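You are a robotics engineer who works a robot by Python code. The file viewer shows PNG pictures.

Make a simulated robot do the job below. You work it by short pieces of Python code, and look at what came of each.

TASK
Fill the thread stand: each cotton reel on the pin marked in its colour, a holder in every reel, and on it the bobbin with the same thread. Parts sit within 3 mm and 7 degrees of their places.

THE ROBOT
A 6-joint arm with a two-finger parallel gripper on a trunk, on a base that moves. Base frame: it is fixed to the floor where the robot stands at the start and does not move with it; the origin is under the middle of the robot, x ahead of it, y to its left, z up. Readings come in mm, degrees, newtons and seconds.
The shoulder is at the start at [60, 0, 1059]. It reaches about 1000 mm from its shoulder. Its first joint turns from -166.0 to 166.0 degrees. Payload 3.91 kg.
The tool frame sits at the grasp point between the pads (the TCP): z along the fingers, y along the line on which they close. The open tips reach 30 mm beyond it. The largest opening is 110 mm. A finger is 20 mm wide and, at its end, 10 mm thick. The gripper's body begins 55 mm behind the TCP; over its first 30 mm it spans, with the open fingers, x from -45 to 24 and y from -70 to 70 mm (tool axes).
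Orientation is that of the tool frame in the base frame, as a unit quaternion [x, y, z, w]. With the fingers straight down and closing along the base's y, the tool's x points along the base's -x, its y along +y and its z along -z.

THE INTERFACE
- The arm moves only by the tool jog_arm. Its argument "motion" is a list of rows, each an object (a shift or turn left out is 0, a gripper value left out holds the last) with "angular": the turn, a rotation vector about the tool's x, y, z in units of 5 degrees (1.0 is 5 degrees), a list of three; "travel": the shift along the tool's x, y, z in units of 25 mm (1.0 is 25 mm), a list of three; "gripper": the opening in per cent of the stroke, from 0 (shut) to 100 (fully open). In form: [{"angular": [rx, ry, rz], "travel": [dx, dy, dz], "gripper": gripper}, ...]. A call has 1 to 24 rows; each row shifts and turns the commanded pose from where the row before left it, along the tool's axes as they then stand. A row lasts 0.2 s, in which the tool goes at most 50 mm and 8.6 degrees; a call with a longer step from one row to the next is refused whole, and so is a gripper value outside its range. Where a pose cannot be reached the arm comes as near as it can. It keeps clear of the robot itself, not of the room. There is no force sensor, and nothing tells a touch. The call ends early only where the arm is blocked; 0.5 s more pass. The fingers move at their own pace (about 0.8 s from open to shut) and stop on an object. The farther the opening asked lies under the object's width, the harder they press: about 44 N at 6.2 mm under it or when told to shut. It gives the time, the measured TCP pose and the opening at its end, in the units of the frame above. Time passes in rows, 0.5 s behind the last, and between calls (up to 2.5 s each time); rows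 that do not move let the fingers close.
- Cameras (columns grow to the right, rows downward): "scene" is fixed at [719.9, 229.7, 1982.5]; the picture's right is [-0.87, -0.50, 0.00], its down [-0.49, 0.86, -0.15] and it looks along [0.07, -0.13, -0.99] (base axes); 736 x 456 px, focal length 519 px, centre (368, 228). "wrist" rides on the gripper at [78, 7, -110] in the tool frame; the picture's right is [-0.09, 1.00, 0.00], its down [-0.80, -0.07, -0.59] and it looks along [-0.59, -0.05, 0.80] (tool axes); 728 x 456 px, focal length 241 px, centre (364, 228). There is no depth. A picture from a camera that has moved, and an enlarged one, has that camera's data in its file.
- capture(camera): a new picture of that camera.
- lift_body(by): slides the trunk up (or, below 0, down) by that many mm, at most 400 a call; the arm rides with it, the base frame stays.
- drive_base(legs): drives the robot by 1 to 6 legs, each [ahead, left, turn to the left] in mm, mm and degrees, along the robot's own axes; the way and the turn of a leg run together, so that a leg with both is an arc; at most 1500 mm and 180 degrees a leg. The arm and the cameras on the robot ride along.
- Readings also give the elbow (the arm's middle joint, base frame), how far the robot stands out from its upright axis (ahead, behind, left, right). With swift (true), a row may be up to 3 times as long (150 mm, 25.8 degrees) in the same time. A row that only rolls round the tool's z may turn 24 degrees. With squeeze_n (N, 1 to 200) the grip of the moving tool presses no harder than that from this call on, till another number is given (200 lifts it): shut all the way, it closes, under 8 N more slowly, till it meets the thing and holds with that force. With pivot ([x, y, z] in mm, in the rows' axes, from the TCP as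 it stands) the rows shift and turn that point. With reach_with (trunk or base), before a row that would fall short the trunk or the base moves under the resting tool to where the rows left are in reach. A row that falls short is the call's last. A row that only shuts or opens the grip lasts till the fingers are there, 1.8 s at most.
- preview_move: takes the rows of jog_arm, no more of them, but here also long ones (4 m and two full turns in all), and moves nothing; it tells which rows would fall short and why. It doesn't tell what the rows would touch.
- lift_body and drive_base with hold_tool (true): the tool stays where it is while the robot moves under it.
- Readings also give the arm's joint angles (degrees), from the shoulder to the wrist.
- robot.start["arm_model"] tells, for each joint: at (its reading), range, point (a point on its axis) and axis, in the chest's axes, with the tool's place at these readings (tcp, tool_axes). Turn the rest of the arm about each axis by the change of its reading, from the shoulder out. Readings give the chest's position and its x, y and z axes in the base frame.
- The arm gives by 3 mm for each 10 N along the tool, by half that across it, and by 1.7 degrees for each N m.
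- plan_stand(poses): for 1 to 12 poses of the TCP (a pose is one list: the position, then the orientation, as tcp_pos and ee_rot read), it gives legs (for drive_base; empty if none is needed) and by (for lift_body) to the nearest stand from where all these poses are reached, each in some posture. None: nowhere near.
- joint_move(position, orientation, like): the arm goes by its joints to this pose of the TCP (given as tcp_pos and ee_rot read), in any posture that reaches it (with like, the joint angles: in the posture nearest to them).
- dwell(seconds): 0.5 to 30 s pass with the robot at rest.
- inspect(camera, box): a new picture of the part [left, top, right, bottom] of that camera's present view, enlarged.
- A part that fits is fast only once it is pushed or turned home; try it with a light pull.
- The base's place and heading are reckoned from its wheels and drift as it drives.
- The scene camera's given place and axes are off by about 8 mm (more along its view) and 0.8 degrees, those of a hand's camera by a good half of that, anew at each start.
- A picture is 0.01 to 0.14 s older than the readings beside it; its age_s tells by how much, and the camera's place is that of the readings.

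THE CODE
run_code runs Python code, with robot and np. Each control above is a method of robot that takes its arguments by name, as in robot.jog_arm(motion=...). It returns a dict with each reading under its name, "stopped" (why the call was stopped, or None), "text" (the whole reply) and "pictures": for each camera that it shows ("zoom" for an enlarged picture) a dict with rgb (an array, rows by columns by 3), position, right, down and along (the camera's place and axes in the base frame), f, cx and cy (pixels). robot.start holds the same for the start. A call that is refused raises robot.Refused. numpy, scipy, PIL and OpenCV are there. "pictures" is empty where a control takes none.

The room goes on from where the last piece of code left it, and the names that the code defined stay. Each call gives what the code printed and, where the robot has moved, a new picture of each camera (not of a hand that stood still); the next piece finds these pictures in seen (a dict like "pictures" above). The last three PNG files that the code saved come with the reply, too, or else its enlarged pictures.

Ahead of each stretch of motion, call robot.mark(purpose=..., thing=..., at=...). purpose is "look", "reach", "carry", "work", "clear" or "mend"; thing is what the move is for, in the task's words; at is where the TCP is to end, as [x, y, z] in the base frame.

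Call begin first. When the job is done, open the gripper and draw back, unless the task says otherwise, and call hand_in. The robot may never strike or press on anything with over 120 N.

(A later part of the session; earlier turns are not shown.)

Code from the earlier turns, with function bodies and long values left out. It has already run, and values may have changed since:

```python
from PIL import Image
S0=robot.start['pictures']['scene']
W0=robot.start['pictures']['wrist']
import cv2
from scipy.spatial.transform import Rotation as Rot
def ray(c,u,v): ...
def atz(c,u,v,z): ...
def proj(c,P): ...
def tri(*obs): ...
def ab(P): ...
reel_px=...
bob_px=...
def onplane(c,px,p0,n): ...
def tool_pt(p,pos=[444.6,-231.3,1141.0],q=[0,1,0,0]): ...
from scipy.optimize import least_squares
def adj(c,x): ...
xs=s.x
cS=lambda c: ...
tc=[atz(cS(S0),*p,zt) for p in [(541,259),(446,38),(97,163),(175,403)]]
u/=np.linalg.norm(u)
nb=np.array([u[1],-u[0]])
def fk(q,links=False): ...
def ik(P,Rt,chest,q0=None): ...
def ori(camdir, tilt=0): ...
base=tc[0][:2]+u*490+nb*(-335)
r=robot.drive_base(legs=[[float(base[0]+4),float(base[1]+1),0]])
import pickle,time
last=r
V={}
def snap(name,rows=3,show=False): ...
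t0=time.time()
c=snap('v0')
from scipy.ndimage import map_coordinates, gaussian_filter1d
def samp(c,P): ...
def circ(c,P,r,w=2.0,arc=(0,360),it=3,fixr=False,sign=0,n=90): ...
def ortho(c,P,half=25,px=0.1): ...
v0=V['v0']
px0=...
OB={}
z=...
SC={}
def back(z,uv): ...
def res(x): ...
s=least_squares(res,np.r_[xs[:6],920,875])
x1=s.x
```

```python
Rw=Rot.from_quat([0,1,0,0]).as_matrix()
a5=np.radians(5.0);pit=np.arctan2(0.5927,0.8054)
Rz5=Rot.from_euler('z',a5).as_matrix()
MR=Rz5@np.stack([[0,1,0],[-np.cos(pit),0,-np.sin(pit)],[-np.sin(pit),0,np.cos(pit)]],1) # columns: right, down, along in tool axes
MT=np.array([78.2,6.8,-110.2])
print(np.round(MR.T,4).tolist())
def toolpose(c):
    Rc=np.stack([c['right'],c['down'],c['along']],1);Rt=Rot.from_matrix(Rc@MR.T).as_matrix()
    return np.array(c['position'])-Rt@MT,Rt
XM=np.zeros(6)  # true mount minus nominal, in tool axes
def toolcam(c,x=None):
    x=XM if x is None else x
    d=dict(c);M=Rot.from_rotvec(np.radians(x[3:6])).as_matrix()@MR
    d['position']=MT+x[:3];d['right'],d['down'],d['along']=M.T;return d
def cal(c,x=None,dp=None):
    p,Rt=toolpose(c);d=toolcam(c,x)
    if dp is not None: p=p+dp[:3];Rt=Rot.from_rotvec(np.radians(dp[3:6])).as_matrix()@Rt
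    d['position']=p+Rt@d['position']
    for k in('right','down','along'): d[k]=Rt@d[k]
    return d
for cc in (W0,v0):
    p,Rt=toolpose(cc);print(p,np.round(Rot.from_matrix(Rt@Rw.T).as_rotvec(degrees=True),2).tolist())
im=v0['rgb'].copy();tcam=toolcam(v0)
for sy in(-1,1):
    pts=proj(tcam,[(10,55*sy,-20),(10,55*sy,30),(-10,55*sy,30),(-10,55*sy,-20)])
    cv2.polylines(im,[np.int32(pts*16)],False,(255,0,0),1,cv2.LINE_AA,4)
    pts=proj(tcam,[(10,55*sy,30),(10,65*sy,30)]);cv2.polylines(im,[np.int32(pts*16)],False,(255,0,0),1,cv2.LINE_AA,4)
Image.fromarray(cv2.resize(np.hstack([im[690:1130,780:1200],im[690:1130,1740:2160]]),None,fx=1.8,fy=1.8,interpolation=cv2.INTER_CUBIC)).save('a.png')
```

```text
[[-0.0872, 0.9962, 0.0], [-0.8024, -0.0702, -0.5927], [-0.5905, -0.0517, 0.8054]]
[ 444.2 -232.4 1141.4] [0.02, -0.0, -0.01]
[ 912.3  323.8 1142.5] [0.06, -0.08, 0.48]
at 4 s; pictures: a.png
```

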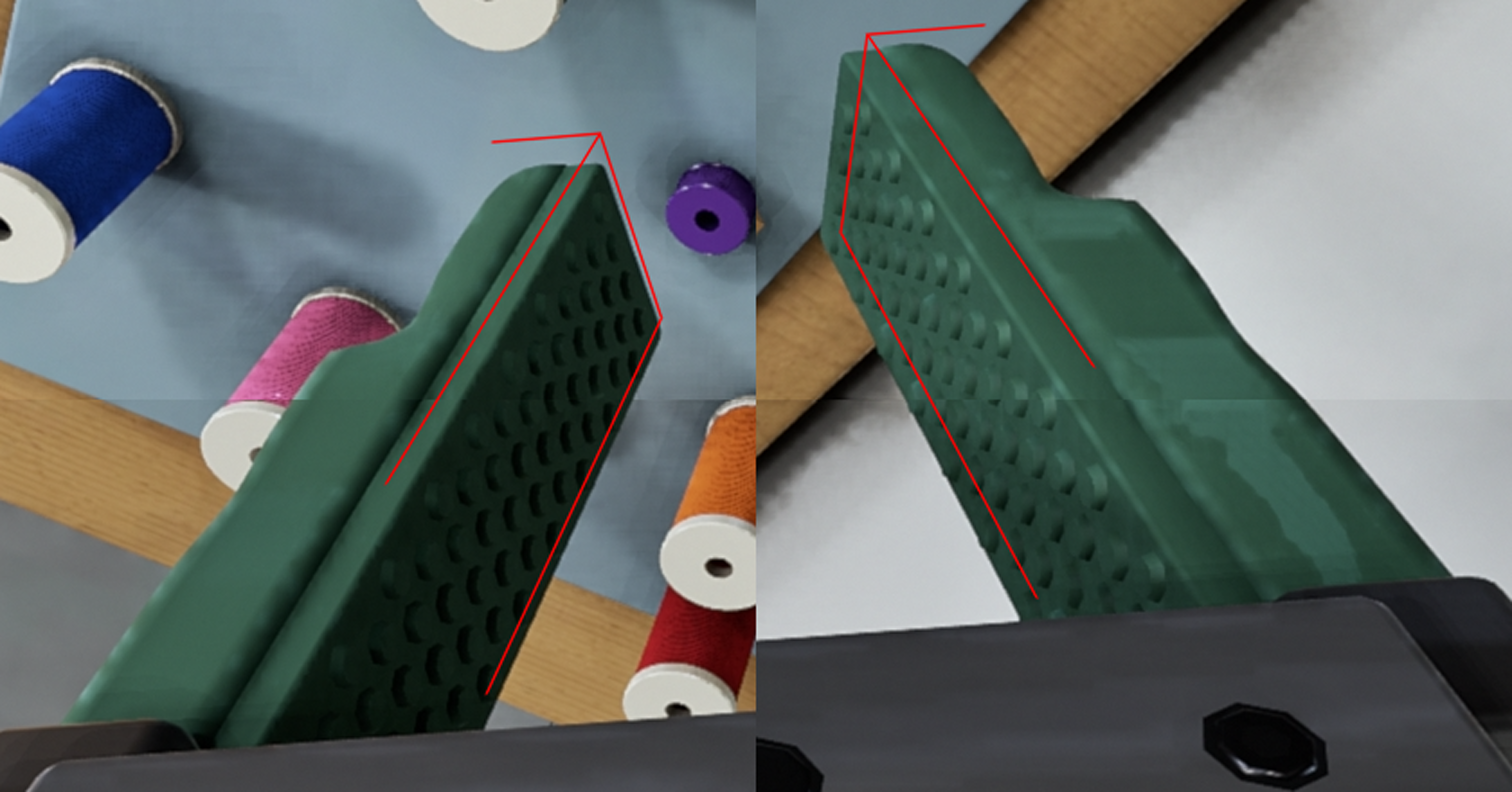

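```python
from scipy.spatial.transform import Slerp
CP,CR=toolpose(v0);CG=100.0
CR=ori(180.48)
LOG=[]
def plan(pts,R1=None,g1=None,rot=(0,1),gr=(0,1),blend=35,vmax=46,acc=16,slow0=(0,0),slow1=(0,0),start=None):
    p0,Rs,g0=start or (CP,CR,CG)
    R1=Rs if R1 is None else R1;g1=g0 if g1 is None else g1
    W=[np.array(p0,float)]+[np.array(p,float) for p in pts];D=[W[0]]
    bl=np.broadcast_to(blend,(max(len(W)-2,1),))
    def seg(a,b):
        n=max(2,int(np.linalg.norm(b-a)/0.25));return list(np.linspace(a,b,n)[1:])
    for i in range(1,len(W)-1):
        a,b,c_=W[i-1],W[i],W[i+1];la=np.linalg.norm(b-a);lc=np.linalg.norm(c_-b)
        ra=min(bl[i-1],la*(1 if i==1 else .5));rc=min(bl[i-1]*1.5,lc*(1 if i==len(W)-2 else .5))
        if i==len(W)-2 and i>1: ra=min(bl[i-1]*1.5,la*.5);rc=min(bl[i-1],lc)
        A=b+(a-b)/la*ra;C=b+(c_-b)/lc*rc;D+=seg(D[-1],A)
        t=np.linspace(0,1,int((ra+rc)*4)+2)[1:,None];D+=list((1-t)**2*A+2*t*(1-t)*b+t**2*C)
    D+=seg(D[-1],W[-1]);D=np.array(D)
    ds=np.linalg.norm(np.diff(D,axis=0),axis=1);D=D[np.r_[True,ds>1e-6]]
    s=np.r_[0,np.cumsum(np.linalg.norm(np.diff(D,axis=0),axis=1))];L=s[-1]
    def rng(r_): return [x*L if 0<=x<=1 else (x if x>1 else L+x) for x in r_]
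    def ramp(r_):
        a,b=rng(r_);t=np.clip((s-a)/(b-a),0,1);return 0.5*t+0.5*t*t*(3-2*t)
    w=Rot.from_matrix(Rs.T@R1).as_rotvec();fr=ramp(rot);fg=ramp(gr)
    v=np.full(len(s),float(vmax));da=np.gradient(fr,s)*np.degrees(np.linalg.norm(w));v=np.minimum(v,8.2/np.maximum(da,1e-6))
    if slow0[0]: v[s<slow0[0]]=np.minimum(v[s<slow0[0]],slow0[1])
    if slow1[0]: m=s>L-slow1[0];v[m]=np.minimum(v[m],slow1[1])
    v[0]=v[-1]=1.0;ds=np.diff(s)
    for i in range(1,len(s)): v[i]=min(v[i],np.sqrt(v[i-1]**2+2*acc*ds[i-1]))
    for i in range(len(s)-2,-1,-1): v[i]=min(v[i],np.sqrt(v[i+1]**2+2*acc*ds[i]))
    T=np.r_[0,np.cumsum(2*ds/(v[1:]+v[:-1]))];N=max(1,int(np.ceil(T[-1])));tt=np.linspace(0,T[-1],N+1)[1:]
    return [(np.array([np.interp(t,T,D[:,k]) for k in range(3)]),Rs@Rot.from_rotvec(w*np.interp(t,T,fr)).as_matrix(),g0+(g1-g0)*np.interp(t,T,fg)) for t in tt]
def rows_of(poses):
    p,R=CP,CR;rows=[]
    for P,Rn,g in poses:
        rows.append({'travel':(R.T@(P-p)/25).tolist(),'angular':(Rot.from_matrix(R.T@Rn).as_rotvec(degrees=True)/5).tolist(),'gripper':float(np.clip(g,0,100))});p,R=P,Rn
    return rows
def run(poses,**kw):
    global CP,CR,CG,last
    while poses:
        part,poses=poses[:24],poses[24:]
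        last=robot.jog_arm(motion=rows_of(part),**kw)
        CP,CR,CG=part[-1]
        p,Rt=toolpose(last['pictures']['wrist']) if 'wrist' in last['pictures'] else (np.array(last['tcp_pos']),Rot.from_quat(last['ee_rot']).as_matrix())
        LOG.append((CP,CR,p,Rt,last['tcp_pos'],last['ee_rot']))
        print('t',last['time_s'],'rows',len(part),'cmd',CP,'cam-cmd',np.round(p-CP,2).tolist(),np.round(Rot.from_matrix(Rt@CR.T).as_rotvec(degrees=True),2).tolist(),'tcp-cmd',np.array(last['tcp_pos'])-CP,'w',last['width'],'stop',last['stopped'],'trunk',last['trunk travel left (down, up)'][1])
        if last['stopped']: print(last['text']);raise RuntimeError('stopped')
    return last
def mark(purpose,thing,at): robot.mark(purpose=purpose,thing=thing,at=[round(float(x),1) for x in at])
pc=lambda mm:mm/110*100
RF=ori(126)
tgt=np.array([867.5,371.0,972])
ps=plan([tgt],RF,pc(48))
print(robot.preview_move(motion=rows_of(ps))['text'])
mark('reach','purple cotton reel',tgt)
run(ps);print(last['text'])
c=snap('v1');Image.fromarray(c['rgb'][0:1150,500:2400]).save('a.png')
```

```text
every row is in reach
t 7.1 rows 9 cmd [867.5 371.  972. ] cam-cmd [-0.1, 0.1, 0.6] [-0.36, 0.05, -0.26] tcp-cmd [-0.1  0.1  0.6] w 48.1 stop None trunk 66.0
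time_s: 7.1
tcp_pos: [867.4, 371.1, 972.6]
ee_rot: [0.456, 0.89, -0.003, 0.001]
width: 48.1
joint angles: [18.6, 27.6, 0.0, 106.3, -0.3, 46.0, 36.3]
elbow: [673.4, 505.4, 1461.3]
joints allow a turn about the tool's z of: [130.0, -200.0]
trunk travel left (down, up): [-474.0, 66.0]
robot x, y, heading: [463.0, 551.9, 0.7]
stands out: [476.0, 280.0, 280.0, 280.0]
chest position: [464.8, 550.4, 1058.7]
chest axes: [[1.0, 0.0099, -0.0006], [-0.0099, 1.0, 0.0004], [0.0006, -0.0004, 1.0]]
at 7 s; pictures: scene, wrist, a.png
```

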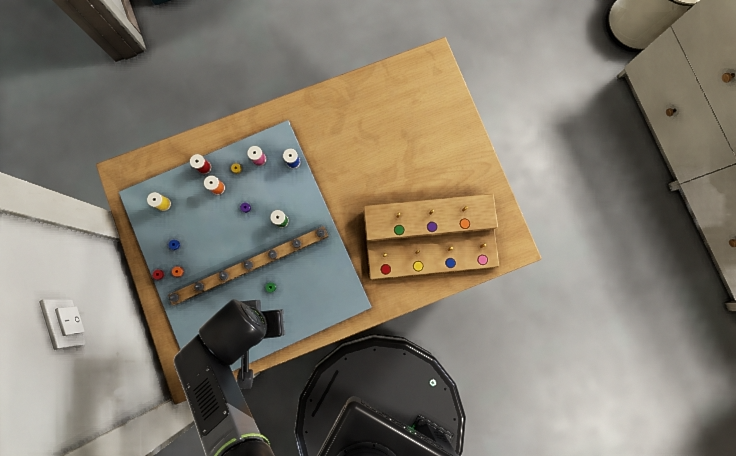

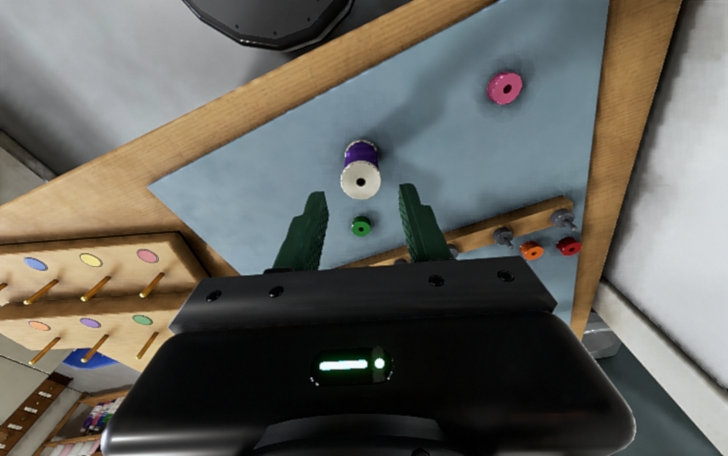

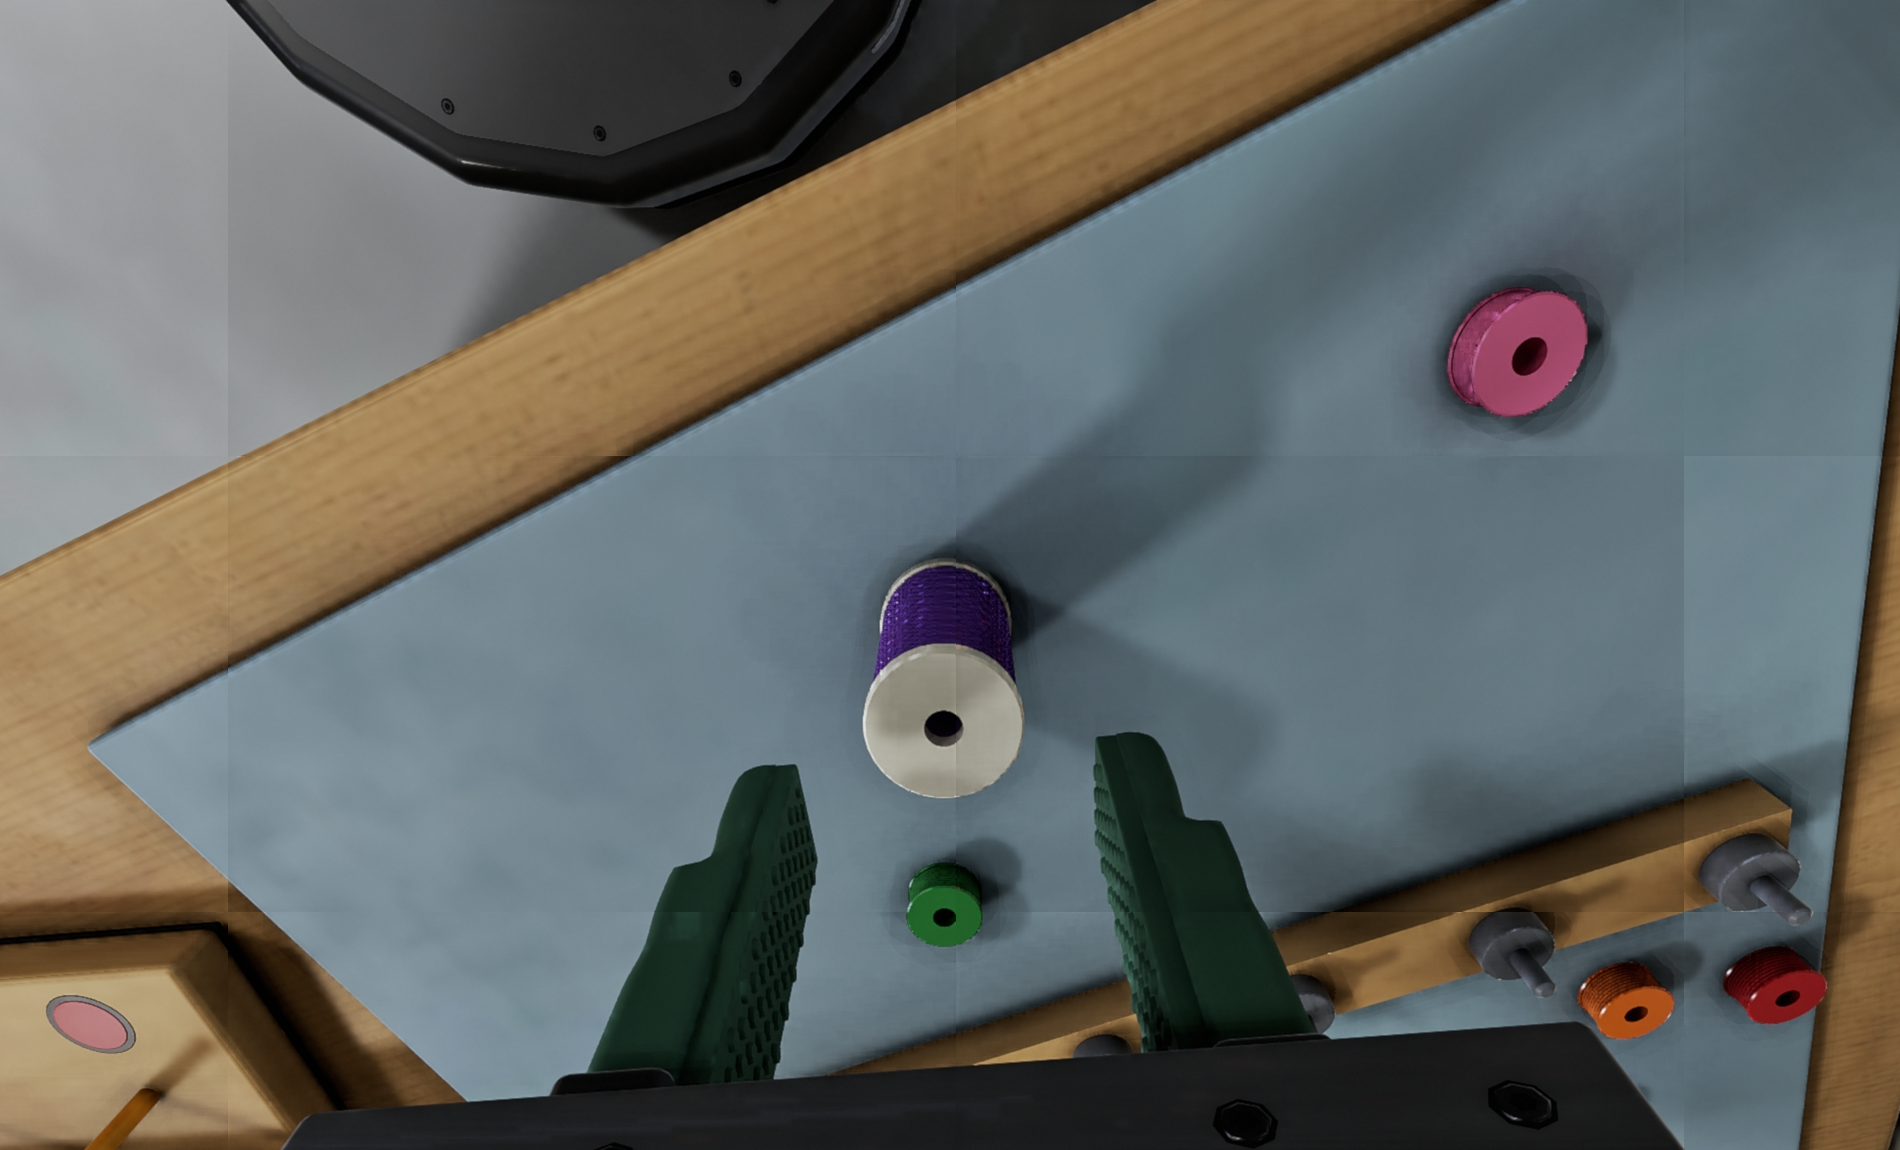

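```python
v1=V['v1'];print(toolpose(v1)[0],v1['position'],seen['wrist']['position'],last['pictures']['wrist']['position'])
px1={'r_purple':(943,728),'b_green':(944,917),'b_pink':(1529,356),'b_orange':(1636,1013),'b_red':(1787,998)}
for k,p in px1.items():
    z=920 if k[0]=='r' else 875
    P=atz(v1,p[0]+500.5,p[1]+.5,z)
    Ph,rh,eh=circ(v1,P,3.4 if k[0]=='r' else 3.0,1.0)
    print(k,Ph,round(rh,2),round(eh,2))
    OB['v1',k]=proj(v1,Ph)
    if k[0]=='r':
        P=atz(v0,*OB['v0',k],920);OB['v0',k]=proj(v0,circ(v0,P,3.5,1.0)[0])
    print('   tri',*tri((v0,*OB['v0',k]),(v1,*OB['v1',k])))
for k in('r_green','r_blue','r_orange'):
    P=atz(v0,px0[k][0]+680.5,px0[k][1]+100.5,920);OB['v0',k]=proj(v0,circ(v0,P,3.5,1.0)[0])
Image.fromarray(cv2.resize(v1['rgb'][900:1368,0:800],None,fx=2,fy=2,interpolation=cv2.INTER_CUBIC)).save('a.png')
z=robot.inspect(camera='scene',box=[375,200,497,276])['pictures']['zoom'];ZS=z
Image.fromarray(cv2.resize(z['rgb'],None,fx=2,fy=2,interpolation=cv2.INTER_CUBIC)).save('b.png')
```

```text
Traceback (most recent call last):
  File "code14", line 2, in <module>
    v1=V['v1'];print(toolpose(v1)[0],v1['position'],seen['wrist']['position'],last['pictures']['wrist']['position'])
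                                                                              ~~~~~~~~~~~~~~~~^^^^^^^^^
KeyError: 'wrist'
at 7 s; pictures: none, as the robot has not moved
```

```python
v1=V['v1'];print(toolpose(v1)[0],v1['position'],seen['wrist']['position'],np.round(Rot.from_matrix(toolpose(v1)[1]@CR.T).as_rotvec(degrees=True),2).tolist())
px1={'r_purple':(943,728),'b_green':(944,917),'b_pink':(1529,356),'b_orange':(1636,1013),'b_red':(1787,998)}
for k in('r_purple','r_green','r_blue','r_orange'):
    P=atz(v0,px0[k][0]+680.5,px0[k][1]+100.5,920);OB['v0',k]=proj(v0,circ(v0,P,3.5,1.0)[0])
for k,p in px1.items():
    z=920 if k[0]=='r' else 875
    P=atz(v1,p[0]+500.5,p[1]+.5,z)
    Ph,rh,eh=circ(v1,P,3.4 if k[0]=='r' else 3.0,1.0)
    print(k,Ph,round(rh,2),round(eh,2))
    OB['v1',k]=proj(v1,Ph)
    print('   tri',*tri((v0,*OB['v0',k]),(v1,*OB['v1',k])))
Image.fromarray(cv2.resize(v1['rgb'][900:1368,0:800],None,fx=2,fy=2,interpolation=cv2.INTER_CUBIC)).save('a.png')
z=robot.inspect(camera='scene',box=[375,200,497,276])['pictures']['zoom'];ZS=z
Image.fromarray(cv2.resize(z['rgb'],None,fx=2,fy=2,interpolation=cv2.INTER_CUBIC)).save('b.png')
```

```text
[866.  370.8 974. ] [ 825.7  439.  1083.7] [ 825.7  439.  1083.7] [-0.42, -0.04, -0.22]
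r_purple [864.1 369.  920. ] 3.62 0.02
   tri [865.5 370.4 922.3] [1.9 1.9]
b_green [903.2 301.6 875. ] 3.13 0.03
   tri [903.4 305.1 879.6] [2. 2.]
b_pink [930.7 472.7 875. ] 3.14 0.02
   tri [933.6 474.4 872.1] [1.7 1.7]
b_orange [1094.5  375.   875. ] 3.06 0.03
   tri [1094.8  376.3  876.1] [1.6 1.6]
b_red [1126.5  401.3  875. ] 3.09 0.02
   tri [1127.5  402.4  875.5] [1.4 1.4]
at 7 s; pictures: a.png, b.png
```

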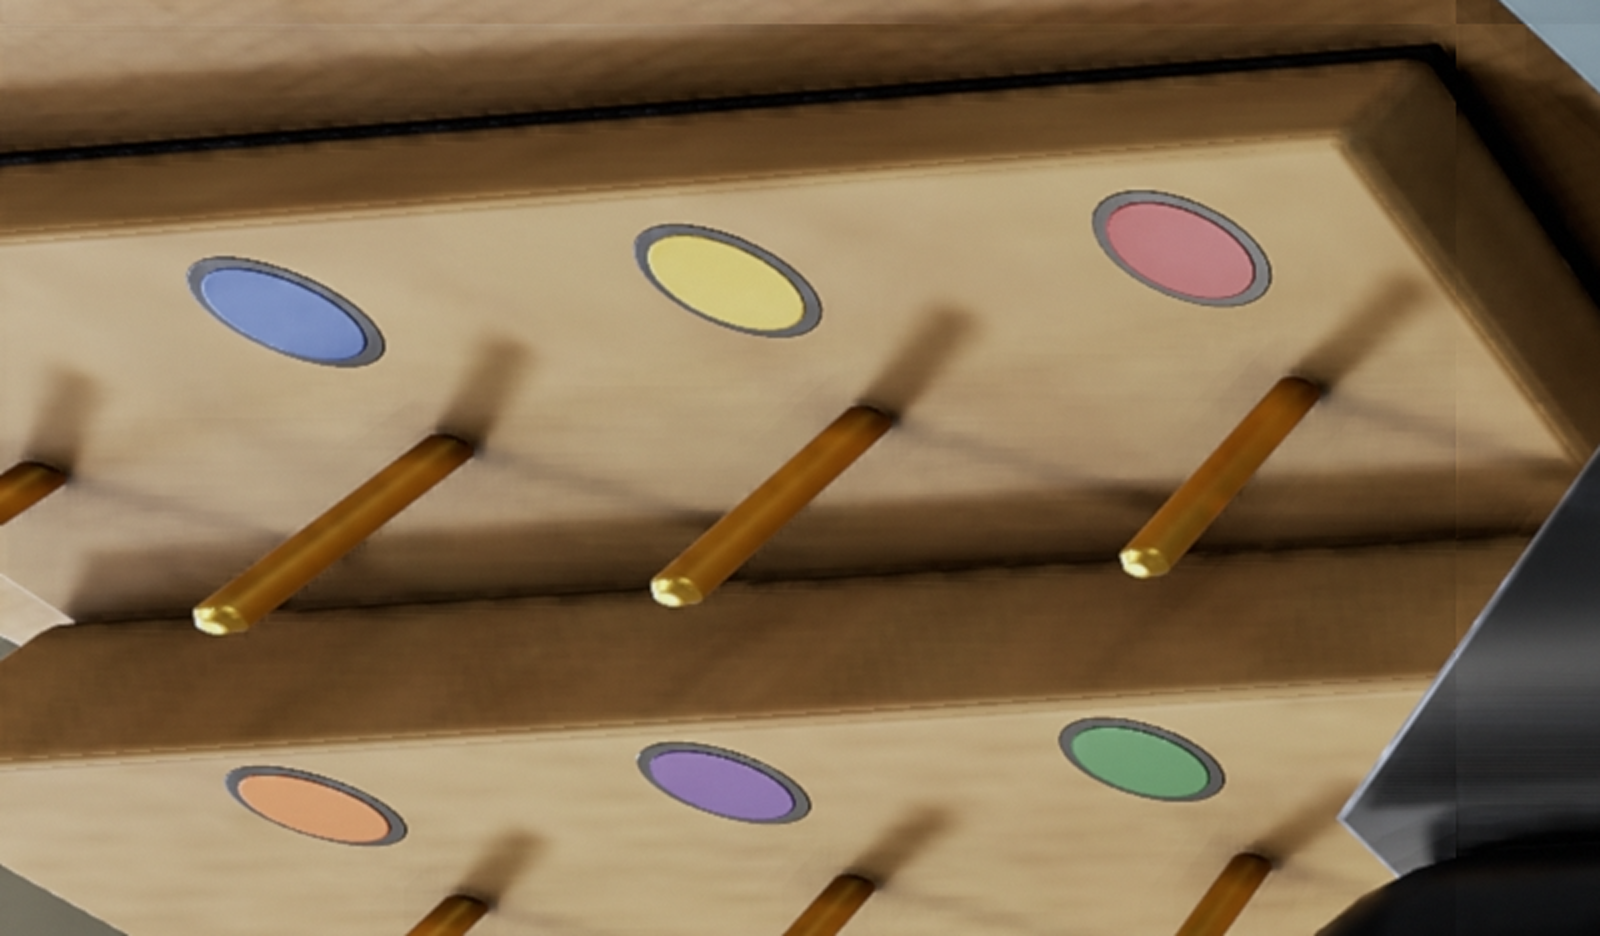

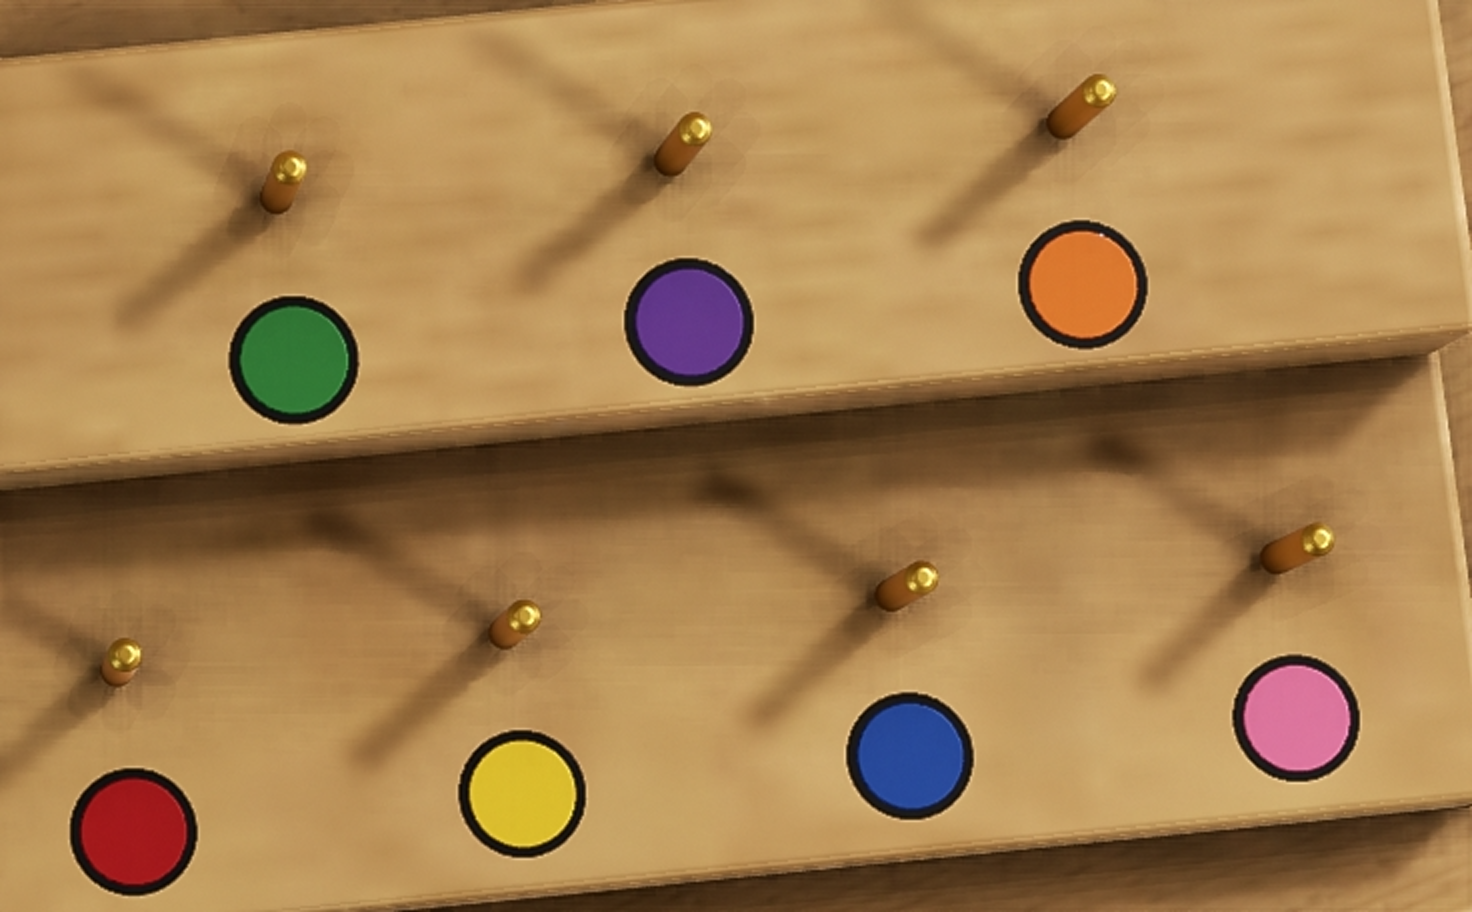

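```python
from scipy.sparse import lil_matrix
LOW=['red','yellow','blue','pink'];UP=['green','purple','orange']
dpx={'red':(133,831),'yellow':(522,793),'blue':(910,755),'pink':(1296,717),'green':(293,359),'purple':(689,321),'orange':(1083,284)}
tpx={'red':(125,655),'yellow':(524.5,616.5),'blue':(922,577.5),'pink':(1318,539),'green':(289,167.5),'purple':(695,129),'orange':(1099.5,90.5)}
cz=adj(ZS,x1[:6])
for k,p in dpx.items():
    P,r_,e=circ(cz,atz(cz,p[0]/2,p[1]/2,880 if k in LOW else 910),11.4,0.8,sign=1);print(k,P,round(r_,2),round(e,2));SC['d_'+k]=back(cz,proj(cz,P))
    SC['t_'+k]=back(cz,np.array(tpx[k])/2+0.25)
for k,p in {'blue':(286,311),'yellow':(728,280),'red':(1181,248),'orange':(316,806),'purple':(724,783),'green':(1141,759)}.items():
    P,r_,e=circ(v1,atz(v1,p[0]/2,p[1]/2+900,880 if k in LOW else 910),11.4,0.8,sign=1);print(k,P,round(r_,2),round(e,2));OB['v1','d_'+k]=proj(v1,P)
for k,p in {'blue':(218,620),'yellow':(675,592),'red':(1143,563)}.items(): OB['v1','t_'+k]=np.array([p[0]/2,p[1]/2+900])
FING=[('v0',1,-1,(1114.4,781.7)),('v0',-1,-1,(1147.2,875)),('v0',1,1,(1788.3,720)),('v0',-1,1,(1776.1,818.9)),('v1',1,-1,(1296,765)),('v1',-1,-1,(1317,860)),('v1',1,1,(1596,738))]
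def grp(k):
    t,n=k.split('_')
    return t+('L' if n in LOW else 'U') if t in('d','t','R','H','B') else t
ZG={'r':920.,'b':875.,'dL':880.,'dU':910.,'tL':912.,'tU':942.}
LM={};DP={};XS=x1[:6].copy();FX=np.array([10.,0.])
SIG={'t':1.5}
HELD=[]
def ba(sp=0.8,sr=0.15,verbose=True):
    global XM,XS,FX
    names=sorted({k for _,k in OB}|set(SC));views=[v for v in V if any(a==v for a,_ in OB)];gs=sorted({grp(k) for k in names})
    for k in names:
        if k not in LM:
            o=[(v,p) for (v,n),p in OB.items() if n==k]
            LM[k]=atz(cal(V[o[0][0]]),*o[0][1],ZG[grp(k)]) if o else atz(adj(S0,XS),*SC[k],ZG[grp(k)])
    iv={v:14+6*i for i,v in enumerate(views)};o1=14+6*len(views);ig={g:o1+i for i,g in enumerate(gs)};o2=o1+len(gs);il={k:o2+2*i for i,k in enumerate(names)}
    x0=np.r_[XM,XS,FX,np.concatenate([DP.get(v,np.zeros(6)) for v in views]),[ZG[g] for g in gs],np.concatenate([LM[k][:2] for k in names])]
    ix={k:[il[k],il[k]+1,ig[grp(k)]] for k in names}
    TP={v:toolpose(V[v]) for v in views}
    ob={v:[k for a,k in OB if a==v] for v in views};IX={v:np.array([ix[k] for k in ob[v]]) for v in views};UV={v:np.array([OB[v,k] for k in ob[v]]) for v in views}
    SG={v:np.array([SIG.get(k[0],0.6) for k in ob[v]])[:,None] for v in views}
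    sk=list(SC);SI=np.array([ix[k] for k in sk]);SU=np.array([SC[k] for k in sk])
    def f(x,parts=False):
        tcam=toolcam(v0,x[:6]);M=np.stack([tcam['right'],tcam['down'],tcam['along']],1)
        r=[x[:3]/3,x[3:6]/0.35,(x[6:12]-x1[:6])/[10,10,10,1,1,1],[(x[12]-10)/0.7,x[13]/0.5]];pr={}
        for v,sx,sy,p in FING: r.append((proj(tcam,[sx*x[12],sy*(V[v]['width']/2+x[13]),30])-p)/4)
        for v,p in HELD:
            o,d=ray(tcam,*p[:2]);r.append([(o+d*(p[2]-o[2])/d[2])[1]/0.3])
        for v in views:
            d=x[iv[v]:iv[v]+6];r.append(d/[sp,sp,sp,sr,sr,sr]);Rt=Rot.from_rotvec(np.radians(d[3:])).as_matrix()@TP[v][1]
            q=(x[IX[v]]-(TP[v][0]+d[:3]+Rt@tcam['position']))@(Rt@M)
            e=(q[:,:2]/q[:,2:]*v0['f']+[v0['cx'],v0['cy']]-UV[v]);pr[v]=e;r.append((e/SG[v]).ravel())
        e=proj(adj(S0,x[6:12]),x[SI])-SU;pr['scene']=e;r.append((e/0.12).ravel())
        return pr if parts else np.concatenate(r)
    s=least_squares(f,x0,loss='soft_l1',f_scale=2.0,x_scale='jac',max_nfev=30);x=s.x
    XM=x[:6].copy();XS=x[6:12].copy();FX=x[12:14].copy()
    for v in views: DP[v]=x[iv[v]:iv[v]+6].copy()
    for g in gs: ZG[g]=x[ig[g]]
    for k in names: LM[k]=x[ix[k]].copy()
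    sd=np.sqrt(np.diag(np.linalg.inv(s.jac.T@s.jac)));pr=f(x,True)
    print('cost',round(s.cost,1),'XM',np.round(XM,2).tolist(),'sd',np.round(sd[:6],2).tolist(),'FX',FX)
    print({g:(round(float(ZG[g]),2),round(float(sd[ig[g]]),2)) for g in gs})
    for v in (views if verbose is True else views[-verbose:]):
        n=np.linalg.norm(pr[v],axis=1);print(v,'dp',np.round(DP[v],2).tolist(),'n',len(n),'rms',round(float(np.sqrt((n**2).mean())),2),'worst',ob[v][n.argmax()],round(float(n.max()),1))
    n=np.linalg.norm(pr['scene'],axis=1);print('scene rms',round(float(np.sqrt((n**2).mean())),2),sk[n.argmax()],round(float(n.max()),2))
ba()
for k,P in LM.items(): print(k,P)
```

```text
red [713.5 148.5 880. ] 11.32 0.03
yellow [657.1 107.6 880. ] 11.33 0.03
blue [600.7  66.7 880. ] 11.33 0.03
pink [544.2  25.8 880. ] 11.34 0.03
green [730.8  65.3 910. ] 11.33 0.02
purple [674.3  24.4 910. ] 11.35 0.02
orange [617.9 -16.5 910. ] 11.36 0.03
blue [594.5  60.6 880. ] 11.65 0.08
yellow [651.8 102.5 880. ] 11.64 0.07
red [708.9 144.3 880. ] 11.66 0.07
orange [611.4 -25.2 910. ] 11.71 0.13
purple [668.9  17.1 910. ] 11.73 0.11
green [726.2  59.2 910. ] 11.68 0.09
code16:52: RuntimeWarning: invalid value encountered in sqrt
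  sd=np.sqrt(np.diag(np.linalg.inv(s.jac.T@s.jac)));pr=f(x,True)
cost 5.0 XM [2.37, 1.18, -2.22, -0.19, 0.19, 0.29] sd [0.8, 0.6, 1.23, 0.13, 0.15, 0.26] FX [9.5 0.2]
{'b': (880.37, 2.0), 'dL': (883.07, 1.99), 'dU': (912.88, 1.92), 'r': (923.61, 1.78), 'tL': (915.61, 1.88), 'tU': (938.26, nan)}
v0 dp [-0.55, -0.06, -0.02, -0.0, 0.01, 0.04] n 10 rms 0.14 worst b_purple 0.3
v1 dp [0.52, 0.04, 0.01, 0.02, 0.02, -0.01] n 14 rms 0.15 worst t_yellow 0.4
scene rms 0.03 r_purple 0.08
b_blue [1127.8  333.5  880.4]
b_green [901.3 307.5 880.4]
b_orange [1090.2  378.3  880.4]
b_pink [929.7 475.4 880.4]
b_purple [1038.7  188.1  880.4]
b_red [1122.1  404.   880.4]
b_yellow [1102.5  124.1  880.4]
d_blue [596.   70.7 883.1]
d_green [726.   68.8 912.9]
d_orange [613.  -12.5 912.9]
d_pink [539.3  30.  883.1]
d_purple [669.5  28.1 912.9]
d_red [709.  151.9 883.1]
d_yellow [652.5 111.3 883.1]
r_blue [1002.9   48.3  923.6]
r_green [957.  173.9 923.6]
r_orange [1114.7  181.6  923.6]
r_pink [1070.9   81.1  923.6]
r_purple [863.6 373.  923.6]
r_red [1164.8  157.5  923.6]
r_yellow [1196.6  270.6  923.6]
t_blue [612.7  47.4 915.6]
t_green [743.1  44.3 938.3]
t_orange [629.1 -37.7 938.3]
t_pink [556.2   6.8 915.6]
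t_purple [686.1   3.3 938.3]
t_red [725.8 128.7 915.6]
t_yellow [669.3  88.1 915.6]
at 7 s; pictures: none, as the robot has not moved
```

```python
def tv(v): return cal(V[v],XM,DP.get(v))
def tpose(v):
    p,Rt=toolpose(V[v]);d=DP.get(v,np.zeros(6));return p+d[:3],Rot.from_rotvec(np.radians(d[3:])).as_matrix()@Rt
c=tv('v1');P=LM['r_purple']
for z in(866,868,870):
    print(z,*circ(c,[P[0],P[1],z],15,1.0,arc=(126-60,126+60),fixr=True,sign=-1))
def run(poses,**kw):
    global CP,CR,CG,last
    while poses:
        part,poses=poses[:24],poses[24:]
        last=robot.jog_arm(motion=rows_of(part),**kw)
        CP,CR,CG=part[-1]
        p,Rt=toolpose(robot.capture(camera='wrist')['pictures']['wrist'])
        LOG.append((CP,CR,p,Rt,last['tcp_pos'],last['ee_rot']))
        print('t',last['time_s'],'rows',len(part),'cmd',CP,'cam-cmd',p-CP,np.round(Rot.from_matrix(Rt@CR.T).as_rotvec(degrees=True),2).tolist(),'tcp-cmd',np.array(last['tcp_pos'])-CP,np.round((Rot.from_quat(last['ee_rot'])*Rot.from_matrix(CR.T)).as_rotvec(degrees=True),2).tolist(),'w',last['width'],'stop',last['stopped'],'trunk',last['trunk travel left (down, up)'][1])
        if last['stopped']: print(last['text']);raise RuntimeError('stopped')
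    return last
def shot(name,box=(1050,450,1850,1120),sc=1.6,fn='a.png'):
    c=snap(name);c['cmd']=(CP.copy(),CR.copy())
    Image.fromarray(cv2.resize(c['rgb'][box[1]:box[3],box[0]:box[2]],None,fx=sc,fy=sc,interpolation=cv2.INTER_CUBIC)).save(fn);return c
V['v1']['cmd']=(CP.copy(),CR.copy())
tgt=np.array([864.3,373.0,924.5])
mark('reach','purple cotton reel',tgt)
ps=plan([tgt+[0,0,26],tgt],blend=12,vmax=25,acc=12)
run(ps+[(tgt,CR,0.0)],squeeze_n=30)
c=shot('v2')
```

```text
866 [864.1 371.9 866. ] 15 0.1514158725897703
868 [863.9 372.4 868. ] 15 0.5017849488098269
870 [863.9 372.2 870. ] 15 0.035129743568071525
t 10.1 rows 5 cmd [864.3 373.  924.5] cam-cmd [-0.7  1.3  1.4] [-0.22, 0.09, 0.12] tcp-cmd [-1.2 -0.1 -0.7] [-0.1, 0.31, 0.15] w 29.1 stop None trunk 66.0
at 10 s; pictures: scene, wrist, a.png
```

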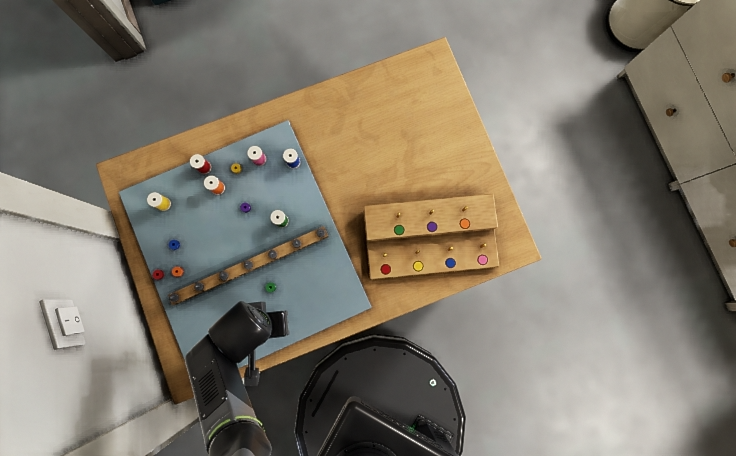

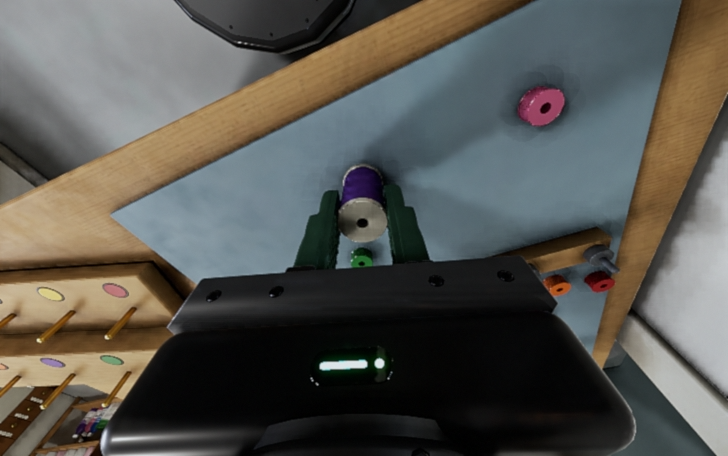

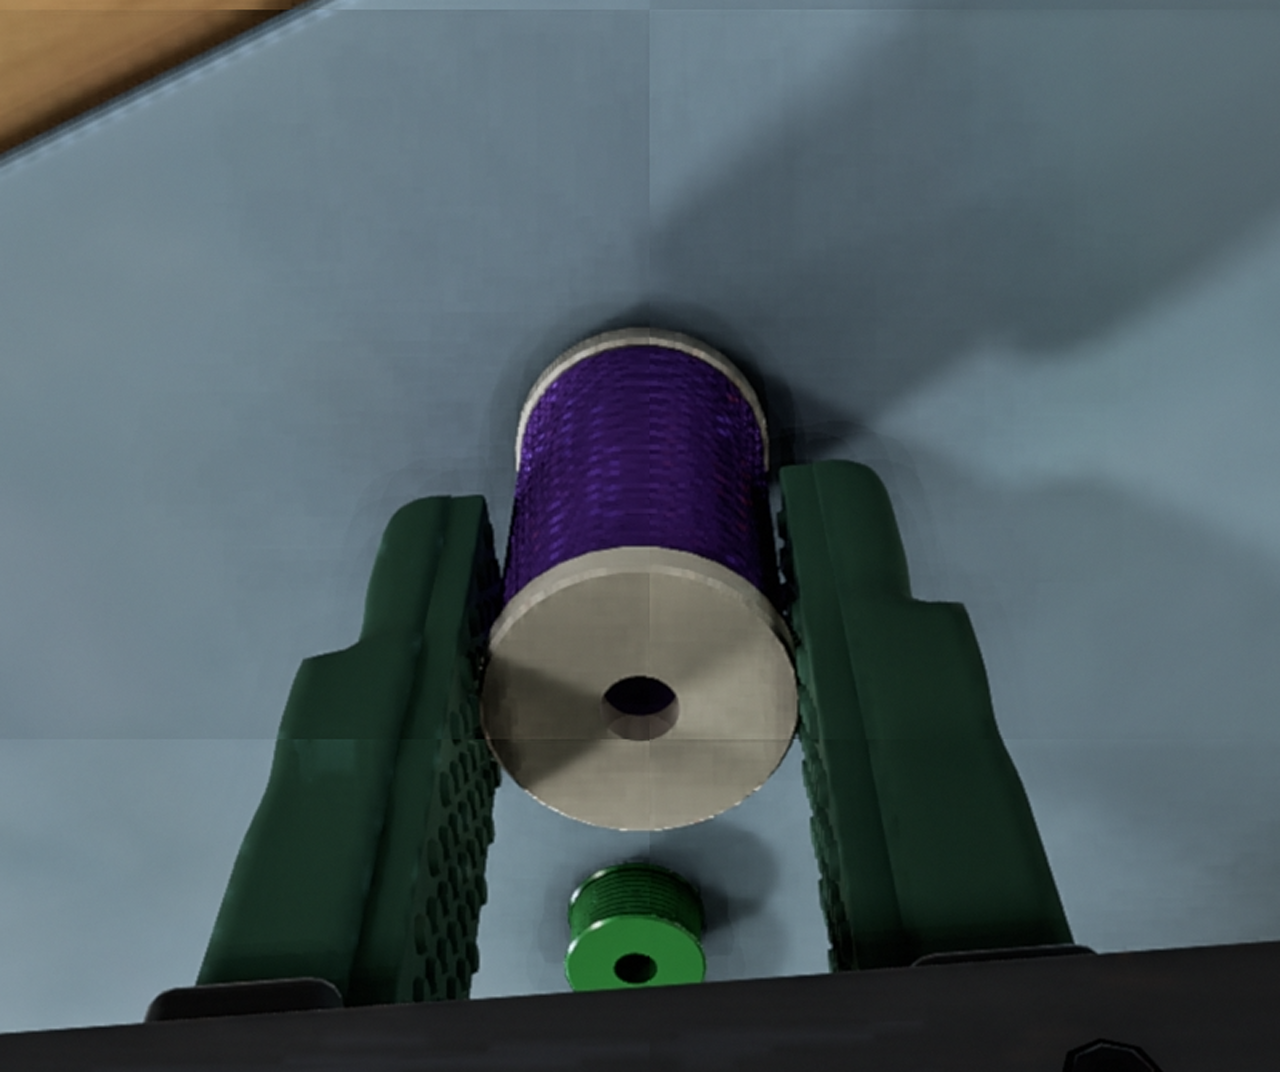

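```python
RAD={'r':3.5,'b':3.05,'d':11.33,'R':3.5,'B':3.05}
GONE={'r_purple'}
def occl(c,P):
    # hidden by the gripper's body (4x picture) or outside
    u_,v_=proj(c,P);a=(P-c['position'])@c['along']
    if a<=0 or not(8<u_<2904 and 8<v_<1360): return True
    return 690<u_<2240 and v_>1112-(u_-812)*0.069-6
def ringfind(c,P,r,s=4.0,sign=1,arc=(0,360)):
    px=0.15;half=r+s+1.5;O=ortho(c,P,half,px).astype(np.float32).sum(2);O=np.log(cv2.GaussianBlur(O,(0,0),1.2)+40)
    n=int((r+1.0)/px);K=np.zeros((2*n+1,2*n+1),np.float32);yy,xx=np.mgrid[-n:n+1,-n:n+1]*px;d=np.hypot(xx,yy)-r
    K=(d*np.exp(-(d/0.35)**2)).astype(np.float32);an=(np.degrees(np.arctan2(-yy,xx))-arc[0])%360;K*=(an<=arc[1]-arc[0])
    K[K>0]/=K[K>0].sum();K[K<0]/=-K[K<0].sum()
    S=sign*cv2.filter2D(O,-1,K);m=int(s/px);c0=int(round(half/px));S=S[c0-m:c0+m+1,c0-m:c0+m+1];j,i=np.unravel_index(S.argmax(),S.shape)
    g=np.arange(-half,half,px);return P+[g[c0-m+i],-g[c0-m+j],0],S.max()
def inl(c,P,r,sign=1,arc=(0,360)):
    th=np.radians(np.linspace(*arc,60,endpoint=False));D=np.stack([np.cos(th),np.sin(th),0*th],1);rr=r+np.linspace(-.7,.7,29)
    G=sign*gaussian_filter1d(samp(c,P+D[:,None,:]*rr[None,:,None]).sum(2),2.5,axis=1,order=1,mode='nearest')
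    return np.mean((np.abs(rr[G.argmax(1)]-r)<0.25)&(G.max(1)>0.8))
def detect(v,s=4.0,maxd=450):
    c=tv(v);out=[]
    for k,P in LM.items():
        if k in GONE or k[0] not in RAD or occl(c,P) or np.linalg.norm(P-c['position'])>maxd: continue
        r=RAD[k[0]];Q,sc=ringfind(c,P,r,s)
        try: Q,r2,e=circ(c,Q,r,0.7,sign=1)
        except Exception: continue
        fr=inl(c,Q,r2);ok=abs(r2-r)<(0.3 if r>5 else 0.2) and e<0.09 and fr>0.8 and sc>0.12
        if ok: OB[v,k]=proj(c,Q);out.append('%s(%.1f,%.1f r%.2f)'%(k,*(Q-P)[:2],r2))
    print(v,' '.join(out))
detect('v2');ba()
c=tv('v2');p,Rt=tpose('v2')
Q,_=ringfind(c,LM['r_purple'],3.5);Q,r2,e=circ(c,Q,3.5,0.7,sign=1);print('hole',Q,r2,e,np.round(Rt.T@(Q-p),2).tolist())
Q2,r2,e=circ(c,Q,15,0.7,arc=(306-60,306+60),fixr=True);print('rim',Q2,r2,e)
for dz in(54,55,56):
    Q3,r2,e=circ(c,Q-[0,0,dz],15,1.0,arc=(126-75,126+75),fixr=True,sign=-1);print(dz,np.round(Q3-Q,2).tolist(),e)
print('true-cmd',p-CP)
```

```text
v2 b_green(-0.2,1.7 r3.06) b_pink(-0.2,0.9 r3.10) b_red(-0.8,1.2 r3.07) d_red(1.2,3.6 r11.36) d_yellow(1.9,4.2 r11.33)
cost 5.7 XM [2.32, 1.27, -2.07, -0.17, 0.18, 0.3] sd [0.77, 0.57, 1.2, 0.11, 0.13, 0.26] FX [9.4 0.2]
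{'b': (879.3, 1.61), 'dL': (881.88, 1.62), 'dU': (911.76, 1.58), 'r': (922.66, 1.48), 'tL': (914.52, 1.56), 'tU': (888.58, nan)}
v0 dp [-0.53, 0.02, 0.05, 0.02, 0.0, 0.04] n 10 rms 0.15 worst b_purple 0.3
v1 dp [0.6, 0.46, -0.37, 0.07, -0.0, -0.01] n 14 rms 0.16 worst t_yellow 0.4
v2 dp [-0.09, -0.49, 0.3, -0.06, 0.04, -0.01] n 5 rms 0.06 worst b_green 0.1
scene rms 0.03 r_purple 0.08
hole [863.7 373.5 922.7] 3.6124412929365333 0.018920513242276282 [-0.29, -0.01, 3.54]
rim [863.4 373.9 922.7] 15 0.03518993408691706
54 [-0.09, 0.02, -54.0] 0.035496886362036406
55 [0.08, -0.31, -55.0] 0.018546931017198176
56 [0.27, -0.63, -56.0] 0.034685655700966045
true-cmd [-0.8  0.8  1.7]
at 10 s; pictures: none, as the robot has not moved
```

```python
HELD.append(('v2',np.r_[proj(c,Q),3.54]))
tgt=np.array([686.3+0.8,4.9-0.6,1019.0])
mark('carry','purple cotton reel',tgt)
run(plan([CP+[0,0,85],tgt+[0,0,22],tgt],blend=[50,18]))
c=shot('v3',box=(500,250,2400,1150),sc=1.0)
```

```text
t 13.9 rows 14 cmd [ 687.1    4.3 1019. ] cam-cmd [-0.9 -0.1 -0.3] [-0.23, 0.17, 0.19] tcp-cmd [-0.4 -0.3  0.1] [-0.05, 0.15, -0.0] w 29.1 stop None trunk 66.0
at 14 s; pictures: scene, wrist, a.png
```

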